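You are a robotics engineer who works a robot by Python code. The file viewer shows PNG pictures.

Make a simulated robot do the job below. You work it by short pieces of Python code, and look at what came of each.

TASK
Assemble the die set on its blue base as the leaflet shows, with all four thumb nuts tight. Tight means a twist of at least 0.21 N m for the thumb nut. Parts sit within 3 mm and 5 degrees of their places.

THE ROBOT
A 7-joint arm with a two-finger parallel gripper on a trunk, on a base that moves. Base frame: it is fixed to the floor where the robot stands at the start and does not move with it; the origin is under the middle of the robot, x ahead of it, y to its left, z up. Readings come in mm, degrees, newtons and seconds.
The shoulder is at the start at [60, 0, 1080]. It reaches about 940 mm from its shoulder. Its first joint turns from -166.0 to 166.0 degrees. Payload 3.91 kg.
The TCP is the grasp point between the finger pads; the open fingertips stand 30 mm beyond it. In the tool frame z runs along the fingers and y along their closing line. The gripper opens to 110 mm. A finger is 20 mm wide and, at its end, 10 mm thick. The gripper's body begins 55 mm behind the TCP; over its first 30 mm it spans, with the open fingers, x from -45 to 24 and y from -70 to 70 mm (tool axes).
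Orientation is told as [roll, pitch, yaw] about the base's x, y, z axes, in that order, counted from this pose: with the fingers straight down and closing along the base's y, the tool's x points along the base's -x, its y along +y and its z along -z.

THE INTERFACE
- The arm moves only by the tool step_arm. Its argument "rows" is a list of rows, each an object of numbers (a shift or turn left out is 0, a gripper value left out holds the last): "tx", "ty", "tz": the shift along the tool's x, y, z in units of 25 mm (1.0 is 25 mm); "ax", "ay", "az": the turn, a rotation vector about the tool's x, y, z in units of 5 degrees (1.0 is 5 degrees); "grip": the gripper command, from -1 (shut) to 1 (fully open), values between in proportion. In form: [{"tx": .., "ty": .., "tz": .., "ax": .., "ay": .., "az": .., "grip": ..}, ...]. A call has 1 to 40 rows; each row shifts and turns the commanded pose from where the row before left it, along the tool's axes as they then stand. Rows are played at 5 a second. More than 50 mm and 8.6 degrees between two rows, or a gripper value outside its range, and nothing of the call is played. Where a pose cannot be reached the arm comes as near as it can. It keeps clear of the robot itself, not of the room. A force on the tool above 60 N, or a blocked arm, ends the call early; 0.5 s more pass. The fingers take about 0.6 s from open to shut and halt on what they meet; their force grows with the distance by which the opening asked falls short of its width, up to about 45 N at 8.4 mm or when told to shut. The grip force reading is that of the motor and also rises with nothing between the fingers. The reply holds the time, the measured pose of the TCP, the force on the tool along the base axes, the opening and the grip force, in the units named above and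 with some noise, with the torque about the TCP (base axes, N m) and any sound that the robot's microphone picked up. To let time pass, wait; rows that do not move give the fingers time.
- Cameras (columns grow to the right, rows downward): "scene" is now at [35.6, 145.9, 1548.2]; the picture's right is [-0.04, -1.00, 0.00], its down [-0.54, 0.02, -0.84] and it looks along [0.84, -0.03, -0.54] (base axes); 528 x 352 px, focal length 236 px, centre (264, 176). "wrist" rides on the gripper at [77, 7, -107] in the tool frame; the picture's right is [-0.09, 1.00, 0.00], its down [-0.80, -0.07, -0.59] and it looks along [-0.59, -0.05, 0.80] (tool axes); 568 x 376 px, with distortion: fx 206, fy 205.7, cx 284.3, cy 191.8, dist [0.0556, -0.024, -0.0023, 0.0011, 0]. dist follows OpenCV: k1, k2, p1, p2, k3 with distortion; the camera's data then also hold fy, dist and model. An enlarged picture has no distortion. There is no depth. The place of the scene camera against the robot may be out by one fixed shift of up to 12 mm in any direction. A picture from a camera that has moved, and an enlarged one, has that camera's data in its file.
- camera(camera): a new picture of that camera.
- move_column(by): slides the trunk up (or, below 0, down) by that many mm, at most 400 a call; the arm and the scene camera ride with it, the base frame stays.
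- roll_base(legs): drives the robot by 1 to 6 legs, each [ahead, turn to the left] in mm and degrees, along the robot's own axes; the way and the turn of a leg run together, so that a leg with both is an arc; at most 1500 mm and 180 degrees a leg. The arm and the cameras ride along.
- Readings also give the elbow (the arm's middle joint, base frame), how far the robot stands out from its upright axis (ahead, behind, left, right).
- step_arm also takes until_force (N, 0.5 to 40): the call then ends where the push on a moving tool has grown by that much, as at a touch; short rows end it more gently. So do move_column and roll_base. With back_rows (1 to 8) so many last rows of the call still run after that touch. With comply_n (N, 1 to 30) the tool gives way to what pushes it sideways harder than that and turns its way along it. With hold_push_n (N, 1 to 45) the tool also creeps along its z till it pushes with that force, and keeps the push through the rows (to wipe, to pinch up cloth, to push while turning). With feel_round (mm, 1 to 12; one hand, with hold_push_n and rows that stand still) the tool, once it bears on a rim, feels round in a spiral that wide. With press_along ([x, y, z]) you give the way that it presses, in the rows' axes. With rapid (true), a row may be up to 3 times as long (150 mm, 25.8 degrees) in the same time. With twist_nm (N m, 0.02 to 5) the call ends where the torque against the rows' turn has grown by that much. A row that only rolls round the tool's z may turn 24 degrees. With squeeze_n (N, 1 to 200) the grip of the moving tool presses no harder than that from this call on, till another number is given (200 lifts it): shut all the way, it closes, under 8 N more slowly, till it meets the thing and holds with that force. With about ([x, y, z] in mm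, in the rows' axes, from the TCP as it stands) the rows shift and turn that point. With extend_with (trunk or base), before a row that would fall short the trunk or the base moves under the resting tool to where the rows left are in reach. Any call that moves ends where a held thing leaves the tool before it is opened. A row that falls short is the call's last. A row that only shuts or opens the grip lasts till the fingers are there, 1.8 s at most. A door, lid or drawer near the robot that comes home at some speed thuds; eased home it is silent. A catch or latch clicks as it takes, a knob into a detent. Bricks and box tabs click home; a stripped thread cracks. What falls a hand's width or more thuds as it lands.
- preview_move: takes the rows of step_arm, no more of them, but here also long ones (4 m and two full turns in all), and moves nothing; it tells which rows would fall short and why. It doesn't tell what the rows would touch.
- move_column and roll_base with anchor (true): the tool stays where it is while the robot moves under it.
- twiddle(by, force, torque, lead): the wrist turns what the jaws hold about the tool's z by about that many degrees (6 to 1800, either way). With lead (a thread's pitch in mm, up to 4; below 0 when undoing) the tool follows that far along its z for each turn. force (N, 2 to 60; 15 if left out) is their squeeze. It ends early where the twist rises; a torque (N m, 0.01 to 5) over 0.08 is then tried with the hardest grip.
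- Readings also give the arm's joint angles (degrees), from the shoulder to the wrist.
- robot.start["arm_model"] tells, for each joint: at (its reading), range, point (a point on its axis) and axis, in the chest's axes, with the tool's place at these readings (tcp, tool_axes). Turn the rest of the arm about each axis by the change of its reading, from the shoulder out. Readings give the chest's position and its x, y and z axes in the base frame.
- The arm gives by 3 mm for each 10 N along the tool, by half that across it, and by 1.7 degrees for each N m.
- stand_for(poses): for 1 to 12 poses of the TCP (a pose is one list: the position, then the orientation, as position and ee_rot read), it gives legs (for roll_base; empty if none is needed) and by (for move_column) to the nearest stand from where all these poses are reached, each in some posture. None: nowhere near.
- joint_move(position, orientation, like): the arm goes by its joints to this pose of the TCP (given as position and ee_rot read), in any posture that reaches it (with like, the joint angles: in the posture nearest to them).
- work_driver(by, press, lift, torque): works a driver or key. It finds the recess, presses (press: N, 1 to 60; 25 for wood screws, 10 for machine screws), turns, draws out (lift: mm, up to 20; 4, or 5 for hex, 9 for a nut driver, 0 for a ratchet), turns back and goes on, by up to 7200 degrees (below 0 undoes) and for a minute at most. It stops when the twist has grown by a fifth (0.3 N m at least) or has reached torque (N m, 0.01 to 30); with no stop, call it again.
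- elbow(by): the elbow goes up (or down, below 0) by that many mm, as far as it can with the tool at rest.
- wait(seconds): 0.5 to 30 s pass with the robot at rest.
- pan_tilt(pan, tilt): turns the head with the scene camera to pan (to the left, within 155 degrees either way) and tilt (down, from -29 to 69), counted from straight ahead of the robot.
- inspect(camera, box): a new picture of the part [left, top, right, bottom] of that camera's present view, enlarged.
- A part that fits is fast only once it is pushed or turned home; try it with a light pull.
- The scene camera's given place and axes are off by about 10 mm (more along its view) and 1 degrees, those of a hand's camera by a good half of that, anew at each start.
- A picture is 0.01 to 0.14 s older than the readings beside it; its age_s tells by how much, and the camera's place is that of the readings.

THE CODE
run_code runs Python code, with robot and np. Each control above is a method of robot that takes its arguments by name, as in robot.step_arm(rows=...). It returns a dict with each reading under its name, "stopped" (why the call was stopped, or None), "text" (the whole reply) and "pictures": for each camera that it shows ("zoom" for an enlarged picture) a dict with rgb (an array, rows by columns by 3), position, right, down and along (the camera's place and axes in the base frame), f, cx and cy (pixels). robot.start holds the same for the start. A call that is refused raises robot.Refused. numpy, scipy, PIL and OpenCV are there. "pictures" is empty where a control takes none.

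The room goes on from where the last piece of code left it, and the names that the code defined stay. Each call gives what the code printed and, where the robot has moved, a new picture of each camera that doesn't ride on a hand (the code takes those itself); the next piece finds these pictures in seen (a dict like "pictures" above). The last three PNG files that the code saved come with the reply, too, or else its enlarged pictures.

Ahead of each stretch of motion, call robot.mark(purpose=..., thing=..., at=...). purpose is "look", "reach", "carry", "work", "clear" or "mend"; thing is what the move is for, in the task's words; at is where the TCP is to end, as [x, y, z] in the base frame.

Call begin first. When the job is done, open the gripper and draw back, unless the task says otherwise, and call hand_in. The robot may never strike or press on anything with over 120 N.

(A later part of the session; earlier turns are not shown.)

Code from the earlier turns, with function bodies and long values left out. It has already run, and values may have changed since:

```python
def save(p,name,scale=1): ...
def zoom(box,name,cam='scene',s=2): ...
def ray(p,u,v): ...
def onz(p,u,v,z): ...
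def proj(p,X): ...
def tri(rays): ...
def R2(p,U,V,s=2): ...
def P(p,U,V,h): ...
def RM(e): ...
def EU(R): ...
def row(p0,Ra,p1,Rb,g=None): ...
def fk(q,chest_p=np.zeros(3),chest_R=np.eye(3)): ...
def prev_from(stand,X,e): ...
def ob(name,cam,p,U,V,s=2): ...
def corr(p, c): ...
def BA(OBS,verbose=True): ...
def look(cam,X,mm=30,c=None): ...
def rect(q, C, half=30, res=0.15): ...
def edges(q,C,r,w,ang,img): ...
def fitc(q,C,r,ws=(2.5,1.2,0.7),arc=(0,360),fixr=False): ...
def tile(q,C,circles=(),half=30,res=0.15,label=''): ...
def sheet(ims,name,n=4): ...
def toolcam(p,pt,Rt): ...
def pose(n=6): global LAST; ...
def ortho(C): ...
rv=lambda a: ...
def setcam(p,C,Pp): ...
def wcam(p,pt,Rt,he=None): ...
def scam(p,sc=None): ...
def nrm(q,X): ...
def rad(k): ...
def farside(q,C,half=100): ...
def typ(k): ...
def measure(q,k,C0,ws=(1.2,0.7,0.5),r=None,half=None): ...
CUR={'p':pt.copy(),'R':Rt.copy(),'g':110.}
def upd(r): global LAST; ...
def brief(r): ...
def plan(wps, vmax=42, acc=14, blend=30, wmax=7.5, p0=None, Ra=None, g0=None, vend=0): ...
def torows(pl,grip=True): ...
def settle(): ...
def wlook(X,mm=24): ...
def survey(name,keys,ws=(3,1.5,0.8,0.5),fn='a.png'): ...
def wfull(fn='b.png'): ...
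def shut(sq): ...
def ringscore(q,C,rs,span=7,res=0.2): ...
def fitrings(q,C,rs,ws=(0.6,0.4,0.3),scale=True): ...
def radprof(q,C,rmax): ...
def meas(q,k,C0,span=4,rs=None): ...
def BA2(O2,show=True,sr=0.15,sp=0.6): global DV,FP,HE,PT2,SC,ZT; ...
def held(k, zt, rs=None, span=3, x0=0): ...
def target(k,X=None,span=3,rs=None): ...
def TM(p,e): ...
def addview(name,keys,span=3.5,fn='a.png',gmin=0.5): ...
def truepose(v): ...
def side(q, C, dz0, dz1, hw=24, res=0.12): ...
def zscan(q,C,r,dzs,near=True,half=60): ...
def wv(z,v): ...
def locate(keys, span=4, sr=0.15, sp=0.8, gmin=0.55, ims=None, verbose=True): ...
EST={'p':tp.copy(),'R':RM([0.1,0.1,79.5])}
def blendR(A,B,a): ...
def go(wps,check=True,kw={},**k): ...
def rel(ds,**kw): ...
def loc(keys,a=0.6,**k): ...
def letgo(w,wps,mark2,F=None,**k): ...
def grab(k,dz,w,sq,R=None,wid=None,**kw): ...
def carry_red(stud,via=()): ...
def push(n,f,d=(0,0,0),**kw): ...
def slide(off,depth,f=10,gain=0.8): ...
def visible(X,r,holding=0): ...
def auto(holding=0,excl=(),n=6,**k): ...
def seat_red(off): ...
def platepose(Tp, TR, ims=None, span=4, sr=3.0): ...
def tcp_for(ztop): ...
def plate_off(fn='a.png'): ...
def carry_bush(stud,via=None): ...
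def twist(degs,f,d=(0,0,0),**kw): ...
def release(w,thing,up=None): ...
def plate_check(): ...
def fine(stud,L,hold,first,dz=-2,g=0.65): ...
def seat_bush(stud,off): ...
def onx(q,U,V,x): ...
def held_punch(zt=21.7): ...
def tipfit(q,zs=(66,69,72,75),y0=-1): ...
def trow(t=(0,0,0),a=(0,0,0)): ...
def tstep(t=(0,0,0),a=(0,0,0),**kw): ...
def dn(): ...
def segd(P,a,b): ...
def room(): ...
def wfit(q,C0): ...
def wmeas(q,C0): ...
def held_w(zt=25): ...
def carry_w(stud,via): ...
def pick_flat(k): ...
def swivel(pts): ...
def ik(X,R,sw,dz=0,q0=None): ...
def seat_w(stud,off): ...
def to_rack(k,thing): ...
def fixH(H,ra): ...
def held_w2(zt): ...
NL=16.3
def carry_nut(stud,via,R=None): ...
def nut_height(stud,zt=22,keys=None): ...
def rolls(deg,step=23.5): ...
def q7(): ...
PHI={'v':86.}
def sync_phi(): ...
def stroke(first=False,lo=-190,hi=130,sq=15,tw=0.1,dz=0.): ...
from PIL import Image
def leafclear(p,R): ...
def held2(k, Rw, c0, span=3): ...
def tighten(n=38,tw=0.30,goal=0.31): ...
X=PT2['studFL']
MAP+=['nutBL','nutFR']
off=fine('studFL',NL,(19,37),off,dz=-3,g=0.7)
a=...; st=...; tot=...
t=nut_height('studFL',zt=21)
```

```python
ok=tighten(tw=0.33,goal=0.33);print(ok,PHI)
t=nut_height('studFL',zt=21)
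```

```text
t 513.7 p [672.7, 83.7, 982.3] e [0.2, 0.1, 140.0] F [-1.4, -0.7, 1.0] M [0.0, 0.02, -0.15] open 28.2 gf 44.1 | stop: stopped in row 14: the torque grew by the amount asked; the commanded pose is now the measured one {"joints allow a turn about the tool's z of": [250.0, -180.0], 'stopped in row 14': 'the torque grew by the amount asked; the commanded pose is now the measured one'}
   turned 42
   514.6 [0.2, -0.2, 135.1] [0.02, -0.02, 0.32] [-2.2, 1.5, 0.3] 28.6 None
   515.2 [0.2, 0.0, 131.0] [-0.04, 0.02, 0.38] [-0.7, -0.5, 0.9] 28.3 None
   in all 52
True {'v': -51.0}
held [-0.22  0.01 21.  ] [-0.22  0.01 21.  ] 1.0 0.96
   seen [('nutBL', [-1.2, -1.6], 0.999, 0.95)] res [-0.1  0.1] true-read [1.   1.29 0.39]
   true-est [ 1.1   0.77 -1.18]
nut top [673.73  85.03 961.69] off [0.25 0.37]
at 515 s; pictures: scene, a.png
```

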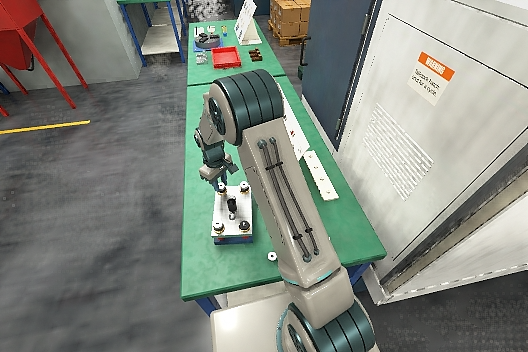

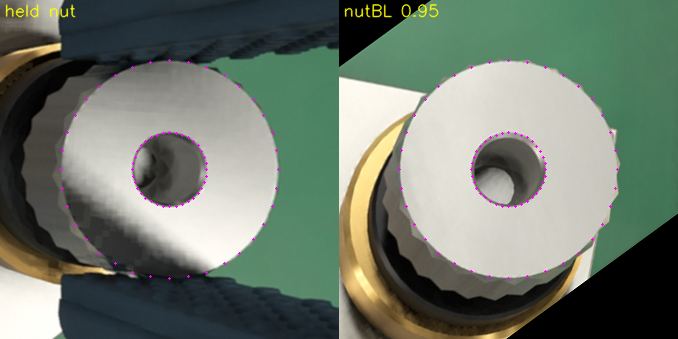

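```python
PT2['nutFL']=np.array([PT2['studFL'][0],PT2['studFL'][1],962.0]);MAP.append('nutFL')
EST['p']=CUR['p'].copy();EST['R']=CUR['R'].copy()
RW=RM([0,0,170]);X=PT2['nut_r'];p=CUR['p'].copy()
letgo(48,[([p[0],p[1],1030],RM([0,0,134]),48),([735,-50,1032],RM([0,0,152]),48)],('thumb nut','thumb nut',X+[0,0,21]),F=[0,0,0],blend=25)
r=upd(robot.move_column(by=-230,anchor=True));brief(r);print(r['chest position'],r['elbow'])
EST['p']=CUR['p'].copy();EST['R']=CUR['R'].copy()
wps=[([X[0]-4,X[1]+6,1022],RM([0,0,167]),48),(X+[0,0,55],RW,48)]
pl=plan(wps+[(X+[0,0,20],RW,48)],p0=EST['p'],Ra=EST['R'],blend=30);print(robot.preview_move(rows=torows(pl))['text'])
```

```text
t 515.7 p [672.8, 84.3, 982.7] e [0.2, -0.1, 130.5] F [0.4, 0.6, 0.9] M [0.0, 0.0, 0.03] open 48.2 gf 0.0 | stop: None {'mean force': [-0.43, -0.13, 0.0], "joints allow a turn about the tool's z of": [240.0, -190.0]}
t 517.7 p [731.6, -50.5, 1033.0] e [-0.2, -0.2, 151.2] F [0.0, -0.1, -0.3] M [0.02, 0.03, 0.0] open 48.2 gf 0.1 | stop: None {"joints allow a turn about the tool's z of": [280.0, -180.0]}
   rows 8 miss [-3.4 -0.5  1. ] [ 0.27  0.08 -0.8 ]
t 521.6 p [731.7, -50.9, 1034.4] e [-0.1, -0.1, 151.2] F [-0.5, -0.1, 0.0] M [-0.03, -0.02, 0.0] open 48.2 gf 0.0 | stop: None {}
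[821.0, -491.2, 931.9] [811.6, -385.2, 1311.4]
every row is in reach
at 522 s; pictures: scene
```

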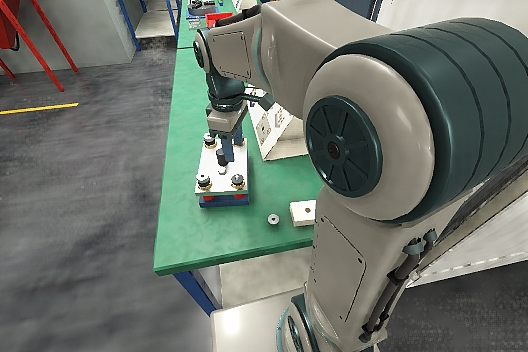

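```python
go(wps,blend=30);PHI['v']=-90;brief(settle());room()
ims=[];tp,tR=auto(ims=ims);sheet(ims,'a.png')
w=robot.camera(camera='wrist')['pictures']['wrist'];Image.fromarray(w['rgb']).resize((1136,752),Image.LANCZOS).save('b.png')
```

```text
t 523.9 p [797.6, -178.3, 931.1] e [0.2, 0.1, 170.3] F [0.0, 0.0, 0.2] M [0.0, -0.01, 0.01] open 48.2 gf 0.0 | stop: None {"joints allow a turn about the tool's z of": [330.0, -180.0]}
   rows 9 miss [ 0.41  0.93 -0.6 ] [-0.21 -0.06  0.3 ]
t 524.4 p [797.7, -178.4, 931.4] e [0.3, 0.1, 170.1] F [-0.1, -0.3, -0.2] M [-0.03, -0.02, 0.01] open 48.2 gf 0.1 | stop: None {'mean force': [-0.33, -0.15, -0.03]}
   elbow [ 822.03 -481.99 1310.57] wrist [ 796.73 -176.82 1136.93] leaflet to forearm axis 267 to tool axis 235
   seen [('nut_r', [-1.1, -0.2], 1.003, 0.9)] res [-0.1 -0.1] true-read [ 0.89  0.18 -0.21]
   true-est [ 1.34  0.87 -0.41]
at 524 s; pictures: scene, a.png, b.png
```

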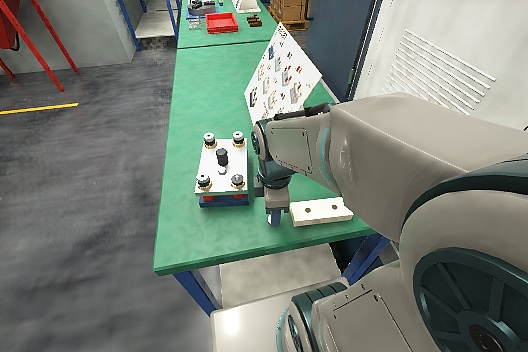

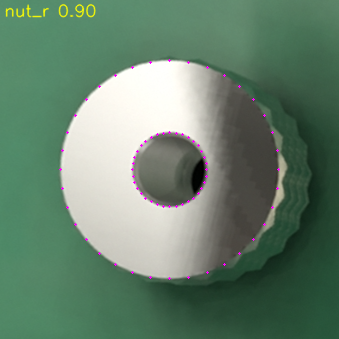

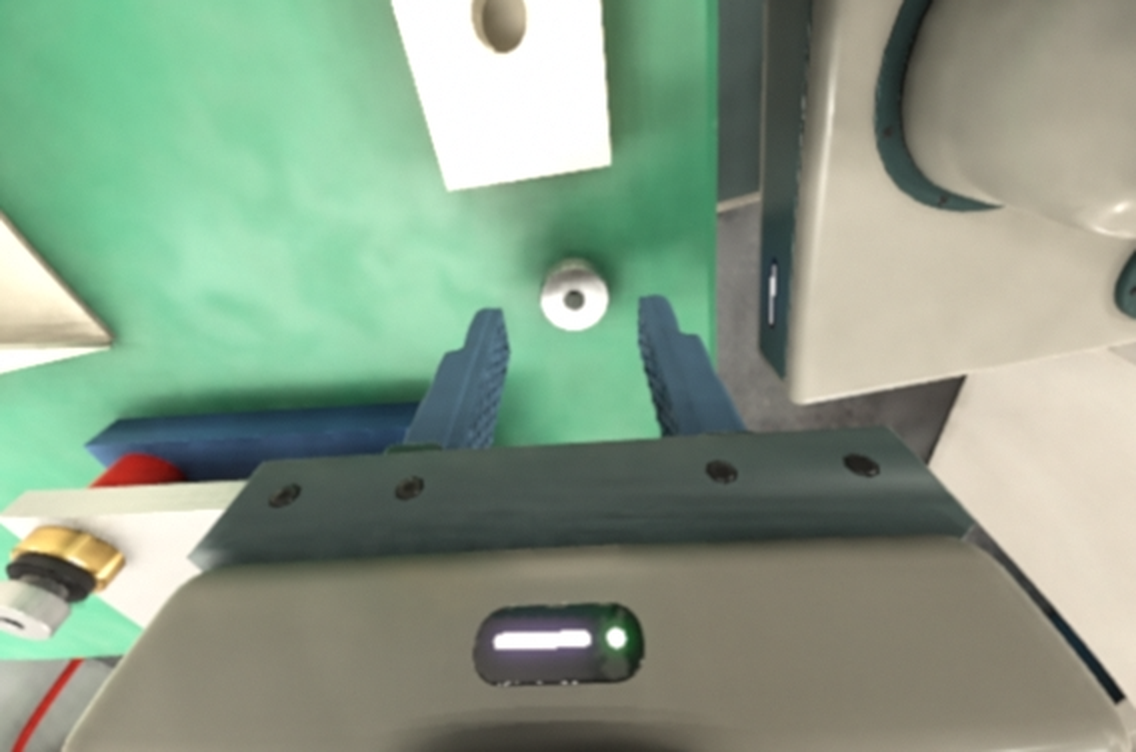

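```python
z=robot.inspect(camera='wrist',box=[0,250,110,323])['pictures']['zoom'];Image.fromarray(z['rgb']).resize((1136,752),Image.LANCZOS).save('a.png')
z=robot.inspect(camera='scene',box=[180,122,280,212])['pictures']['zoom'];Image.fromarray(z['rgb']).resize((z['rgb'].shape[1]*2,z['rgb'].shape[0]*2),Image.LANCZOS).save('b.png')
```

```text
at 524 s; pictures: a.png, b.png
```

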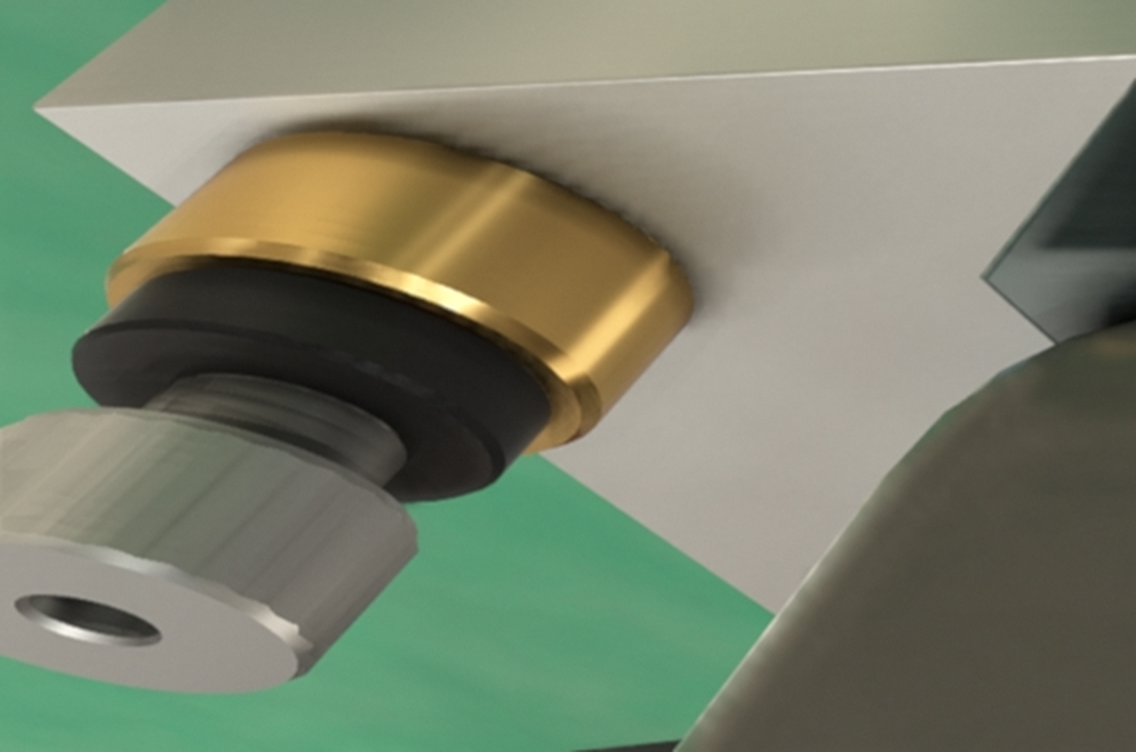

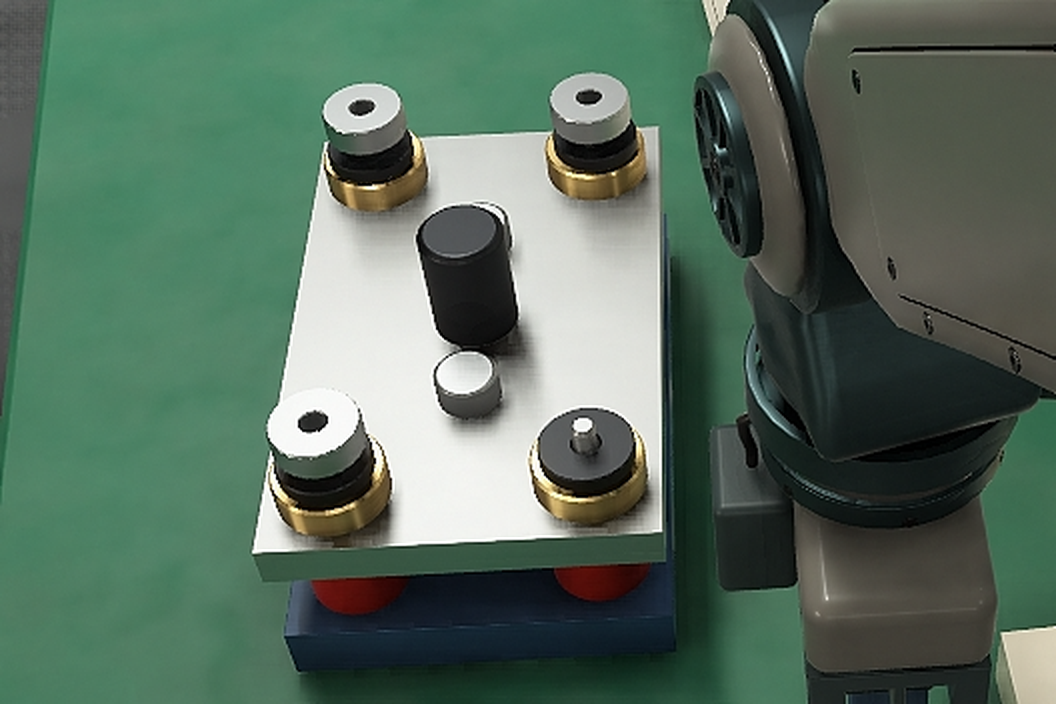

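```python
h,hd,im=grab('nut_r',21,42,20,R=RW,wid=29.3);MAP.remove('nut_r');H=hd.copy()
p=CUR['p'].copy();X=PT2['studBR']
carry_nut('studBR',[([p[0]-3,p[1]+4,1024],RW)],R=RW)
h,hd,s,g,im2=held('nut',H[2]);print(h,hd,s,g);ims=[im,im2];H=hd.copy()
tp,tR=auto(holding=(19,37),ims=ims);sheet(ims,'a.png')
off=tp+tR@(H+[0,0,NL])-X;print('off',off)
w=robot.camera(camera='wrist')['pictures']['wrist'];Image.fromarray(w['rgb']).resize((1136,752),Image.LANCZOS).save('b.png')
```

```text
t 525.8 p [798.4, -177.8, 898.8] e [0.3, 0.1, 170.1] F [-0.8, -0.3, -0.3] M [0.03, -0.01, -0.01] open 42.0 gf 0.0 | stop: None {"joints allow a turn about the tool's z of": [330.0, -100.0]}
   rows 4 miss [1.21 1.43 1.1 ] [-0.31 -0.05  0.1 ]
t 527.0 p [798.8, -177.9, 898.8] e [0.2, 0.2, 170.1] F [0.4, -0.4, 0.4] M [0.02, -0.01, -0.01] open 29.2 gf 17.0 | stop: None {'mean force': [0.04, -0.06, 0.01], "joints allow a turn about the tool's z of": [330.0, -100.0]}
   held [ 0.08 -0.01 21.  ] [-0.54 -0.05 22.07] 0.9918 0.81
t 529.3 p [727.1, -83.4, 998.0] e [0.1, 0.1, 170.1] F [1.2, 1.2, -0.9] M [0.03, -0.01, -0.01] open 29.2 gf 17.0 | stop: None {"joints allow a turn about the tool's z of": [230.0, -100.0]}
   rows 9 miss [-0.94  0.43  0.78] [-0.12 -0.08  0.1 ]
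t 529.8 p [727.3, -84.3, 996.3] e [0.1, 0.1, 170.1] F [0.2, -0.3, -0.5] M [0.0, -0.01, 0.03] open 29.2 gf 17.4 | stop: None {'mean force': [-0.27, 0.0, -0.64]}
[-0.6  -0.03 22.07] [-0.44 -0.02 21.8 ] 1.0020737789353988 0.7083333333333334
   seen [('nutBL', [-0.7, -1.2], 1.0, 1.0)] res [-0.1 -0. ] true-read [0.75 0.61 0.26]
   true-est [ 0.15  0.08 -0.78]
off [0.21 0.07 4.1 ]
at 530 s; pictures: scene, a.png, b.png
```

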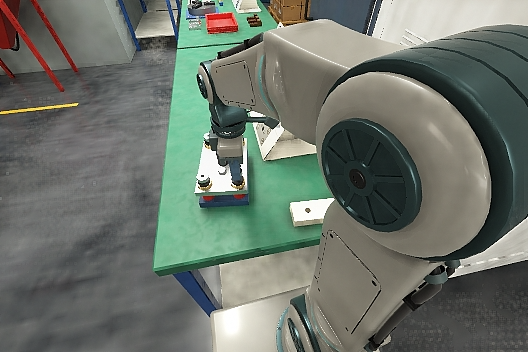

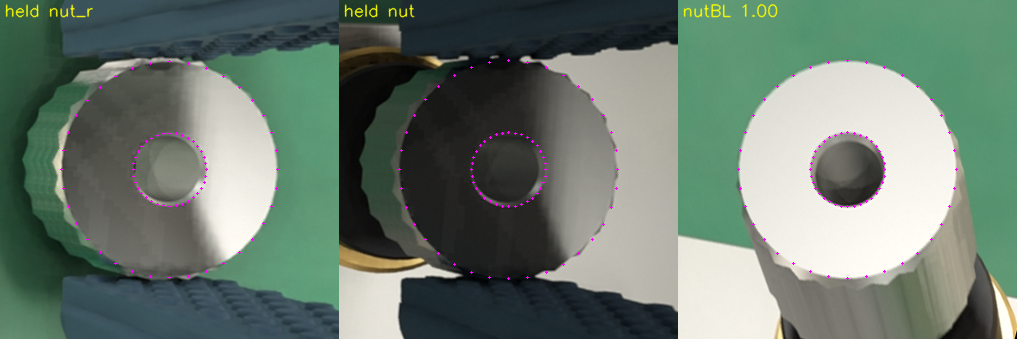

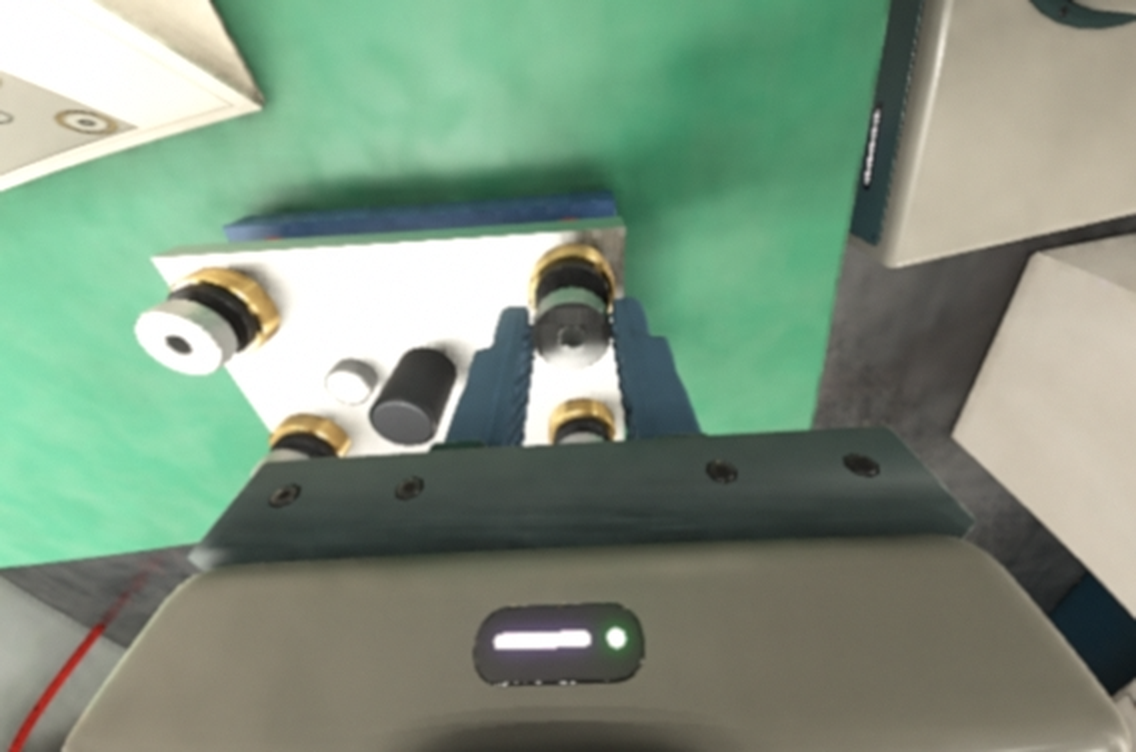

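```python
push(6,4,d=(-0.1,0,-2.0))
t=nut_height('studBR',zt=22)
sync_phi();print(PHI)
for d in (215,230,240,260,-90,-100,-110):
    print(d,robot.preview_move(rows=rolls(d))['text'][:150])
```

```text
t 531.3 p [727.5, -83.7, 989.4] e [0.1, 0.1, 170.1] F [0.1, -1.5, 5.3] M [-0.07, 0.0, 0.0] open 29.2 gf 16.9 | stop: None {'mean force': [0.28, -0.32, 1.43], "joints allow a turn about the tool's z of": [230.0, -100.0]}
held [-0.39 -0.01 22.  ] [-0.41 -0.02 22.04] 0.9997 0.65
   seen [('nutBL', [-0.4, -0.5], 0.999, 0.99)] res [-0. -0.] true-read [0.42 0.26 0.1 ]
   true-est [0.03 0.28 0.1 ]
nut top [727.57 -83.38 967.46] off [0.05 0.3 ]
{'v': -90.1}
215 every row is in reach
230 every row is in reach
240 every row is in reach
260 every row is in reach
-90 every row is in reach
-100 every row is in reach
-110 every row is in reach
at 531 s; pictures: scene, a.png
```

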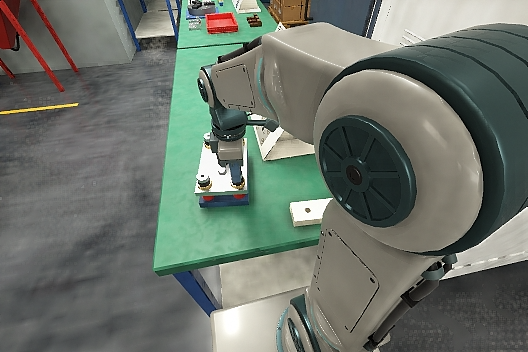

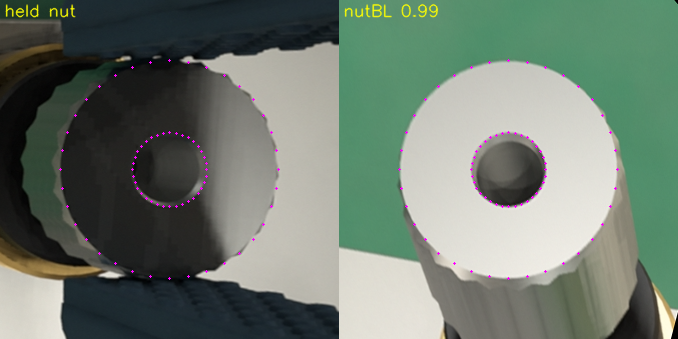

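```python
robot.mark(purpose='work',thing='thumb nut',at=[float(X[0]),float(X[1]),984.])
MAP.remove('studBR')
tot=0
a,st=stroke(first=True,hi=138);tot+=a
t=nut_height('studBR',zt=22);print(tot);room()
if not st and t[2]<967.4:
    a,st=stroke(dz=1.0,lo=-188,hi=138);tot+=a
    t=nut_height('studBR',zt=21.5);print(tot)
```

```text
t 533.9 p [727.7, -84.0, 989.7] e [0.2, 0.2, -58.4] F [-1.6, 3.2, 0.1] M [0.05, 0.1, 0.02] open 29.2 gf 16.6 | stop: None {"joints allow a turn about the tool's z of": [10.0, -330.0]}
   turned 228 [-3.9, -1.5, 11.4, 117.2, 0.2, 64.1, 163.5]
held [-0.28 -0.01 22.  ] [-0.27 -0.01 21.98] 1.0002 0.91
   seen [('nutFR', [0.3, -0.8], 1.011, 0.98)] res [ 0.  -0.1] true-read [-0.27  0.75 -0.1 ]
   true-est [-0.48  0.3   0.14]
nut top [727.58 -83.36 967.63] off [0.06 0.33]
228.5
   elbow [ 811.69 -404.26 1312.78] wrist [ 725.3   -84.07 1194.72] leaflet to forearm axis 278 to tool axis 202
at 534 s; pictures: scene, a.png
```

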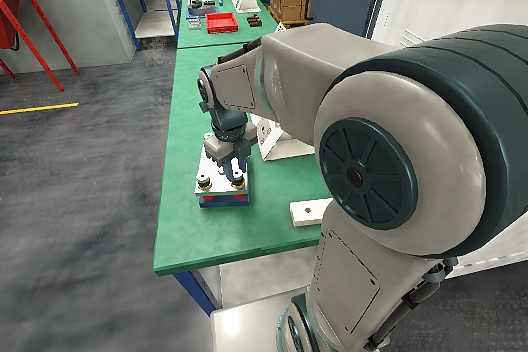

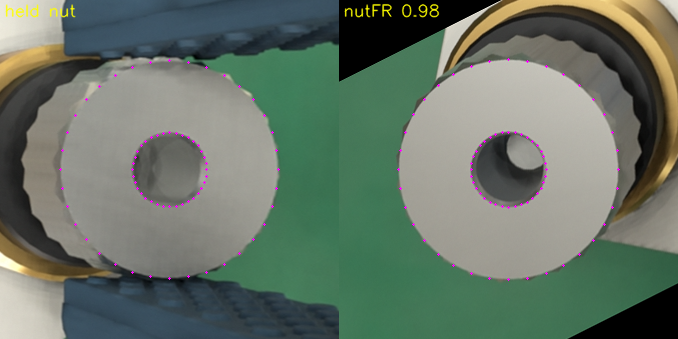

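```python
a,st=stroke(dz=1.0,lo=-185,hi=138);tot+=a
t=nut_height('studBR',zt=21.5);print(tot)
```

```text
t 539.2 p [727.4, -84.9, 985.9] e [0.0, -0.3, -94.7] F [-2.1, -2.0, 0.7] M [0.02, -0.03, -0.01] open 28.7 gf 12.4 | stop: None {"joints allow a turn about the tool's z of": [330.0, -10.0]}
t 542.6 p [727.8, -84.6, 985.4] e [0.0, -0.2, -58.0] F [-0.3, -3.7, -0.8] M [-0.03, 0.0, 0.02] open 28.7 gf 13.1 | stop: None {"joints allow a turn about the tool's z of": [10.0, -330.0]}
   turned 323 [-4.3, -1.1, 11.0, 117.4, 0.2, 63.9, 163.1]
held [-0.34 -0.1  21.5 ] [ 0.48 -0.04 20.07] 1.0111 0.9
   seen [('nutFR', [0.4, -0.3], 1.002, 0.98)] res [-0. -0.] true-read [-0.33  0.32 -0.  ]
   true-est [-0.15 -0.91 -4.15]
nut top [727.21 -83.95 965.32] off [-0.31 -0.26]
551.8
at 543 s; pictures: scene, a.png
```

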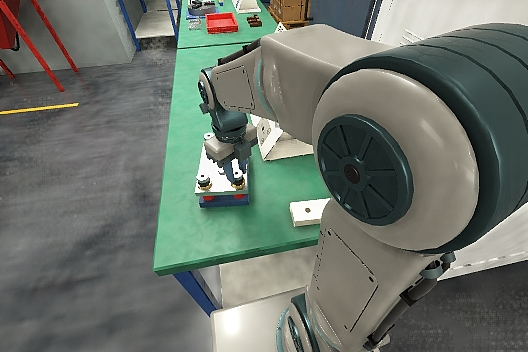

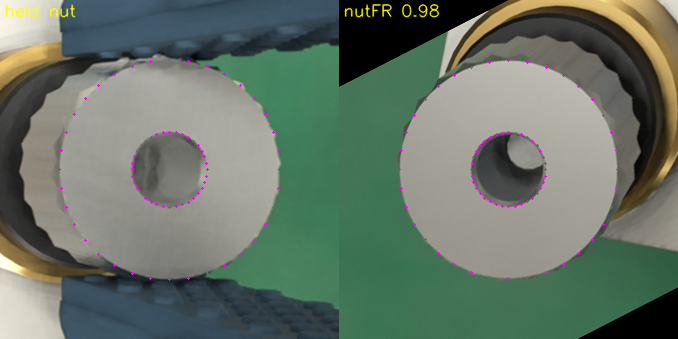

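```python
for i in range(4):
    a,st=stroke(dz=0.8,lo=-190,hi=140);tot+=a
    if st or LAST['moment'][2]>0.13: break
t=nut_height('studBR',zt=21);print(tot,PHI)
```

```text
t 547.9 p [727.6, -81.9, 987.2] e [0.0, -0.2, -89.8] F [-3.5, 0.5, 0.1] M [-0.02, 0.0, -0.02] open 29.1 gf 13.0 | stop: None {"joints allow a turn about the tool's z of": [330.0, 0.0]}
t 551.5 p [726.5, -83.1, 985.1] e [0.1, 0.1, -60.2] F [-1.1, 3.8, -0.6] M [0.09, 0.09, 0.01] open 29.1 gf 13.3 | stop: None {"joints allow a turn about the tool's z of": [0.0, -330.0]}
   turned 330 [-4.6, -1.1, 10.7, 117.4, 0.3, 63.7, 165.3]
t 556.8 p [727.3, -85.7, 985.4] e [0.1, -0.1, -90.0] F [0.7, 0.2, 0.0] M [-0.04, 0.06, 0.01] open 29.3 gf 12.9 | stop: None {"joints allow a turn about the tool's z of": [330.0, 0.0]}
t 560.4 p [727.8, -84.2, 984.5] e [-0.2, 0.0, -60.1] F [-2.1, 0.8, -0.1] M [0.05, 0.03, 0.04] open 29.3 gf 12.4 | stop: None {"joints allow a turn about the tool's z of": [0.0, -330.0]}
   turned 330 [-5.1, -1.1, 10.1, 117.5, 0.4, 63.6, 164.9]
t 566.0 p [727.7, -84.3, 984.3] e [0.0, 0.1, -89.9] F [-0.1, -0.3, -0.4] M [0.03, 0.14, 0.03] open 29.3 gf 12.7 | stop: None {"joints allow a turn about the tool's z of": [330.0, 0.0]}
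t 569.0 p [727.1, -84.2, 982.8] e [0.0, -0.2, 34.3] F [0.9, 0.8, 0.3] M [0.03, 0.01, -0.05] open 29.1 gf 12.6 | stop: stopped in row 13: the torque grew by the amount asked; the commanded pose is now the measured one {"joints allow a turn about the tool's z of": [100.0, -240.0], 'stopped in row 13': 'the torque grew by the amount asked; the commanded pose is now the measured one'}
   turned 236 [-6.3, -1.1, 9.1, 117.7, 0.0, 63.3, 70.8]
held [ 0.27 -0.01 21.  ] [ 0.07 -0.03 21.34] 0.9974 0.72
   seen [('nutFR', [-0.2, -0.6], 0.997, 0.97), ('nutFL', [-0.0, -2.1], 0.994, 0.91)] res [-0.2  0.1  0.2  0. ] true-read [0.29 0.49 0.7 ]
   true-est [-0.14  0.21 -3.56]
nut top [727.41 -83.69 962.16] off [-0.11 -0.  ]
1448.1 {'v': 45.70000000000002}
at 569 s; pictures: scene, a.png
```

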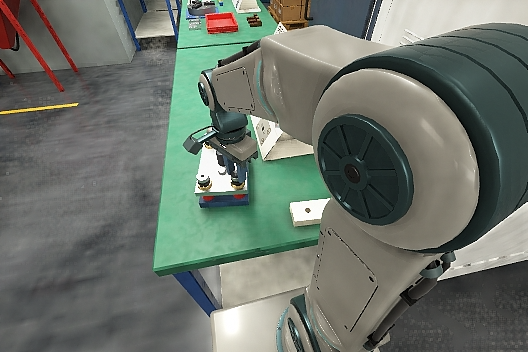

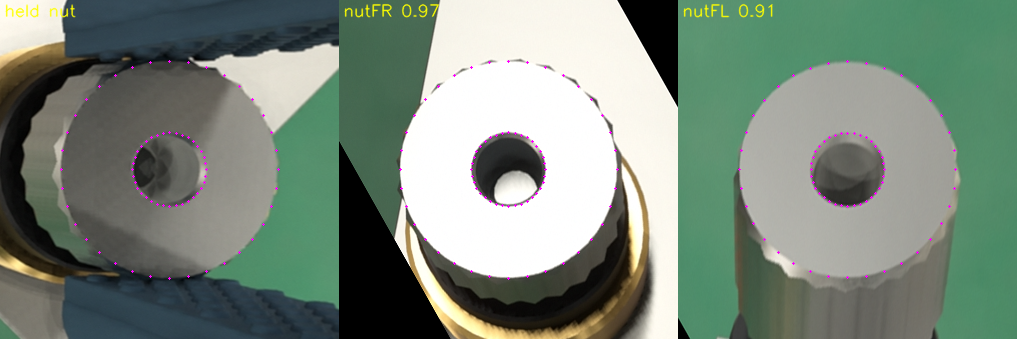

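```python
ok=tighten(n=24,tw=0.33,goal=0.33);print(ok,PHI)
t=nut_height('studBR',zt=21)
```

```text
t 575.9 p [727.1, -84.4, 982.6] e [0.1, -0.1, -5.3] F [-0.6, -0.5, 0.0] M [-0.12, 0.01, -0.18] open 28.3 gf 42.8 | stop: stopped in row 13: the torque grew by the amount asked; the commanded pose is now the measured one {"joints allow a turn about the tool's z of": [60.0, -280.0], 'stopped in row 13': 'the torque grew by the amount asked; the commanded pose is now the measured one'}
   turned 40
   576.8 [0.2, -0.1, -9.9] [0.04, 0.01, 0.35] [-1.0, 3.4, -0.1] 28.3 None
   in all 44
True {'v': 89.9}
held [ 0.34 -0.01 21.  ] [ 0.37 -0.   20.93] 1.0005 0.68
   seen [('nutBL', [-0.9, -2.1], 0.992, 0.82)] res [0.1 0. ] true-read [0.09 1.   0.59]
   true-est [-0.15  0.3  -1.73]
nut top [726.98 -83.32 962.26] off [-0.54  0.36]
at 577 s; pictures: scene, a.png
```

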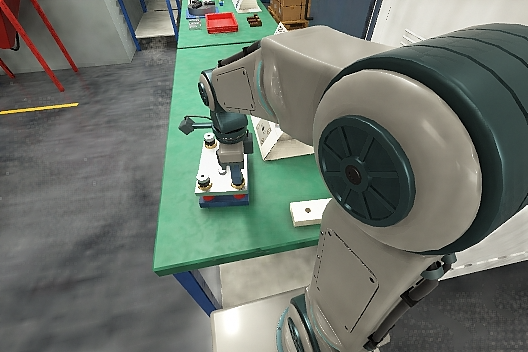

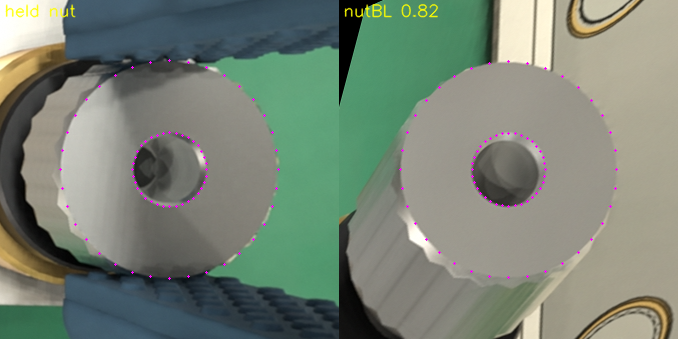

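```python
r=upd(robot.step_arm(rows=[{'az':0.4}]*2));brief(r);sync_phi()
PT2['nutBR']=np.array([PT2['studBR'][0],PT2['studBR'][1],962.0]);MAP.append('nutBR')
EST['p']=CUR['p'].copy();EST['R']=CUR['R'].copy();p=CUR['p'].copy()
END=np.array([795,-160,1110.])
robot.mark(purpose='clear',thing='thumb nut',at=[float(a) for a in END])
r=upd(robot.step_arm(rows=[{'grip':50/55-1}]));CUR['g']=50;brief(r);assert r['opening']>45
go([([p[0],p[1],1035],RM([0,0,-10]),50),(END,RM([0,0,30]),80)],blend=25);brief(settle())
z=robot.inspect(camera='scene',box=[165,122,295,212])['pictures']['zoom'];Image.fromarray(z['rgb']).resize((z['rgb'].shape[1]*2,z['rgb'].shape[0]*2),Image.LANCZOS).save('a.png')
w=robot.camera(camera='wrist')['pictures']['wrist'];Image.fromarray(w['rgb']).resize((1136,752),Image.LANCZOS).save('b.png')
```

```text
t 577.4 p [727.4, -84.5, 982.6] e [0.2, -0.1, -14.2] F [-2.1, 1.0, 0.2] M [-0.02, 0.04, 0.4] open 28.3 gf 42.9 | stop: None {"joints allow a turn about the tool's z of": [50.0, -290.0]}
t 577.9 p [728.7, -84.5, 983.3] e [0.2, -0.1, -14.5] F [0.2, -0.2, -0.1] M [0.03, -0.02, -0.01] open 50.6 gf 0.0 | stop: None {'mean force': [-0.97, 0.61, -0.19], "joints allow a turn about the tool's z of": [50.0, -290.0]}
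t 580.3 p [792.6, -162.3, 1111.3] e [0.0, -0.3, 29.3] F [-0.8, -0.6, 0.5] M [0.02, -0.03, 0.03] open 79.5 gf 0.1 | stop: None {"joints allow a turn about the tool's z of": [110.0, -310.0]}
   rows 10 miss [-2.4 -2.3  1.3] [ 0.15 -0.26 -0.7 ]
t 580.8 p [792.5, -162.2, 1111.2] e [0.0, -0.3, 29.3] F [-0.3, 0.6, -0.1] M [-0.01, 0.02, -0.02] open 79.5 gf 0.1 | stop: None {'mean force': [-0.09, 0.25, 0.01]}
at 581 s; pictures: scene, a.png, b.png
```

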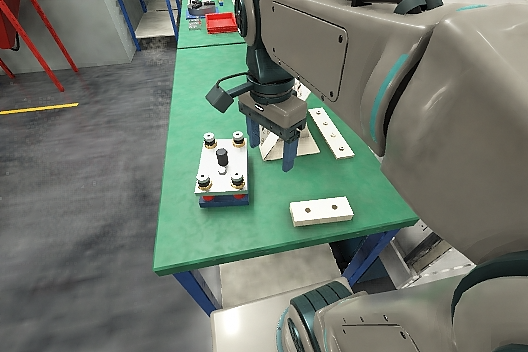

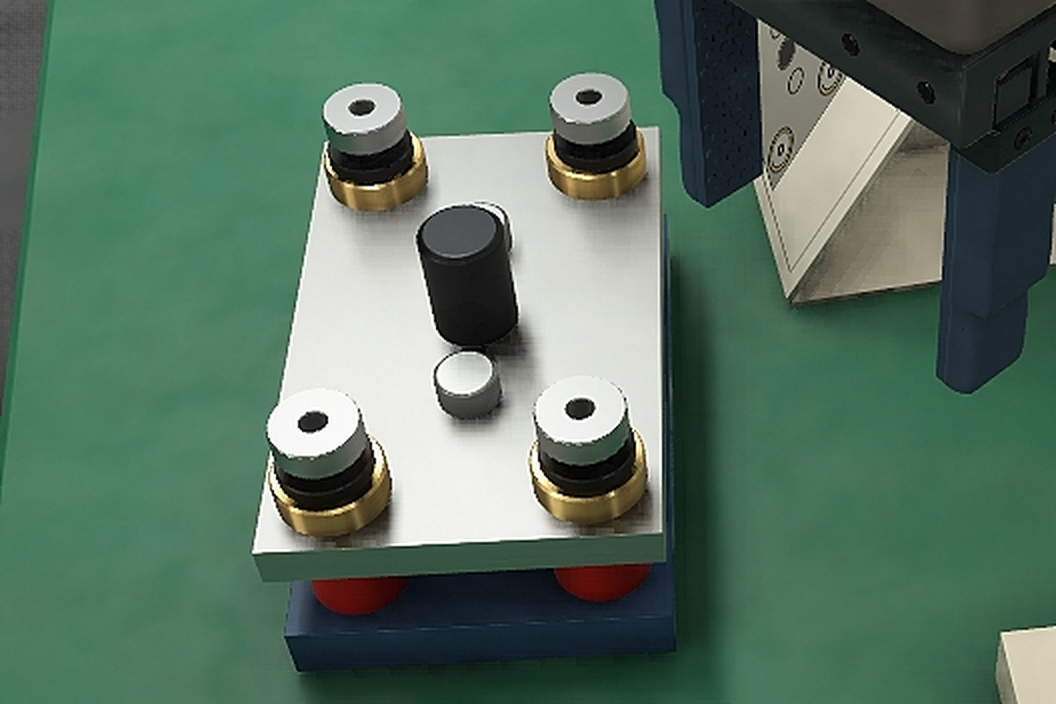

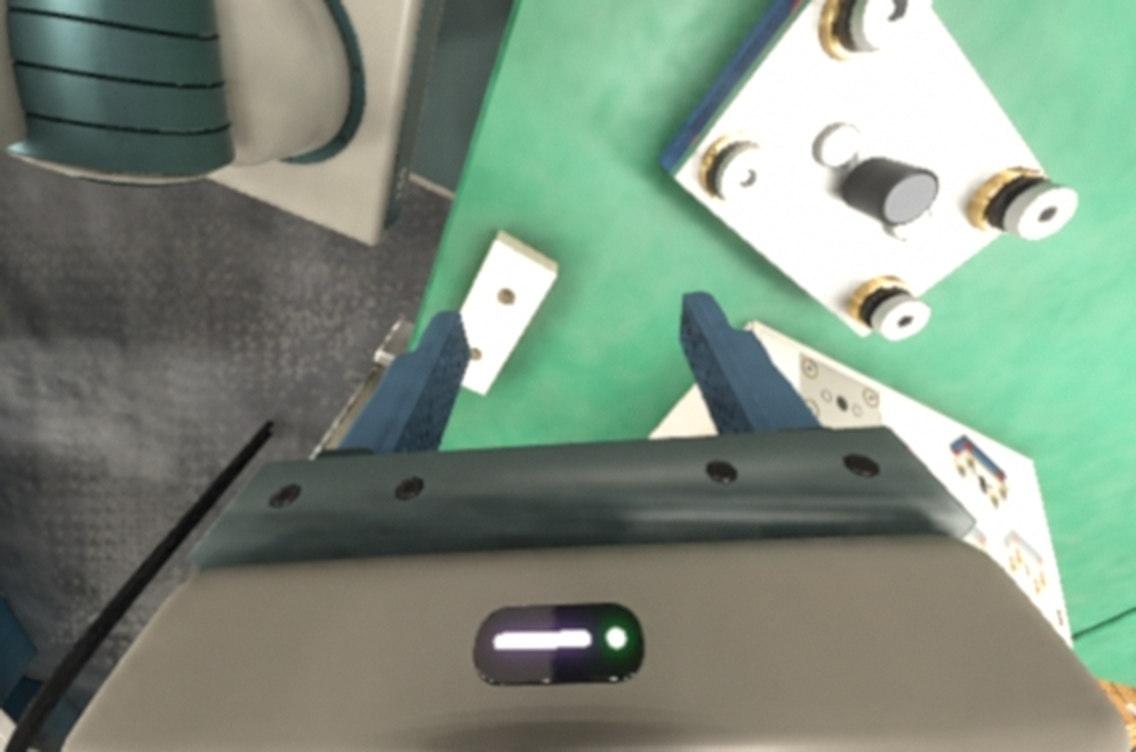

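```python
z=robot.inspect(camera='scene',box=[188,160,258,210])['pictures']['zoom'];Image.fromarray(z['rgb']).resize((z['rgb'].shape[1]*2,z['rgb'].shape[0]*2),Image.LANCZOS).save('a.png')
z=robot.inspect(camera='wrist',box=[315,0,568,175])['pictures']['zoom'];Image.fromarray(z['rgb']).resize((z['rgb'].shape[1]*2,z['rgb'].shape[0]*2),Image.LANCZOS).save('b.png')
ims=[];tp,tR=locate(['nutBR','nutBL','nutFL'],ims=ims);sheet(ims,'c.png')
```

```text
seen [('nutBR', [0.2, 0.4], 1.01, 0.97), ('nutBL', [0.4, 1.6], 1.012, 0.98), ('nutFL', [-0.2, 2.0], 1.014, 1.0)] res [ 0.5  0.2  0.2 -0.  -0.4 -0.3] true-read [-0.17  0.45 -1.51]
at 581 s; pictures: a.png, b.png, c.png
```

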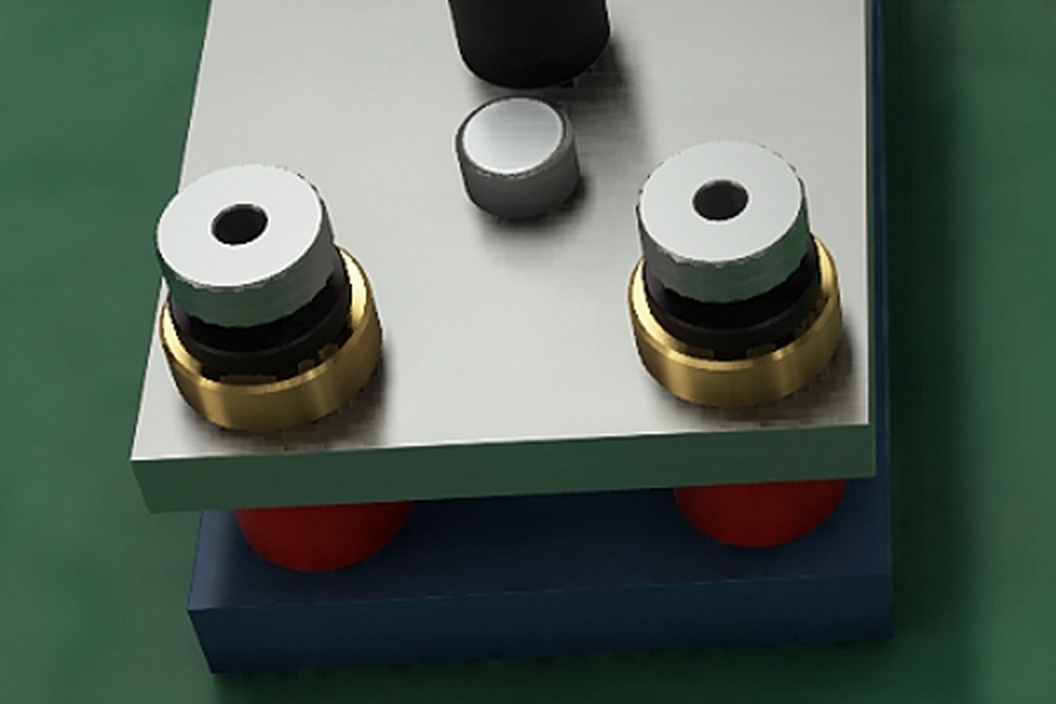

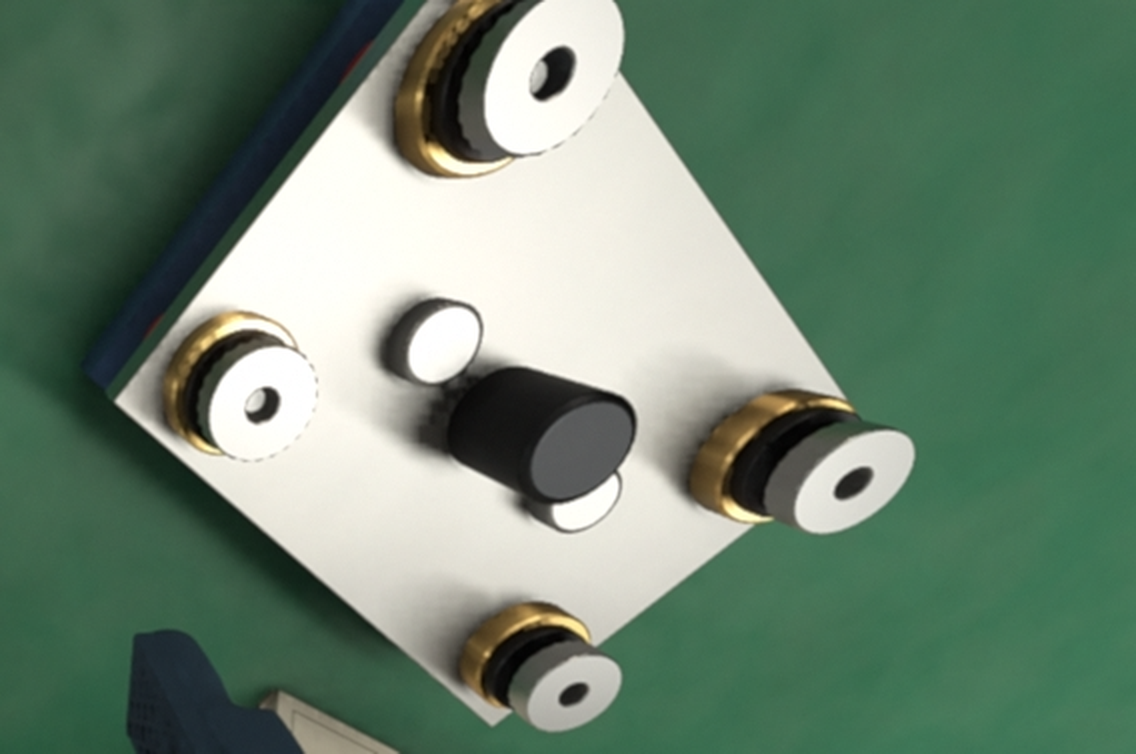

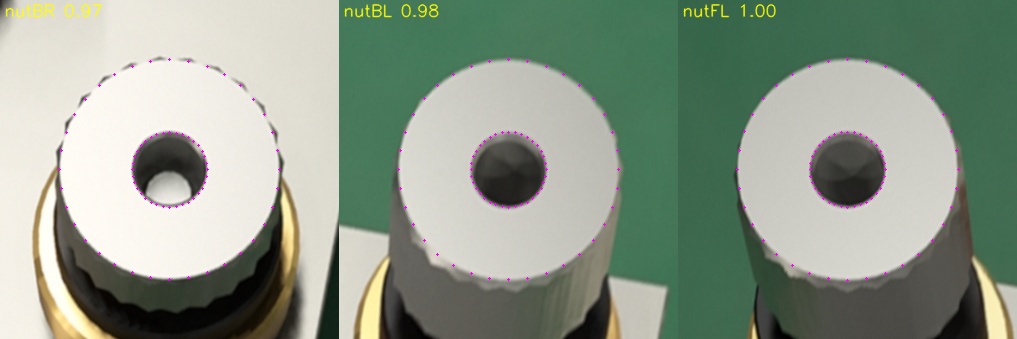

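Request:
hand_in()

```text
Handed in.
```

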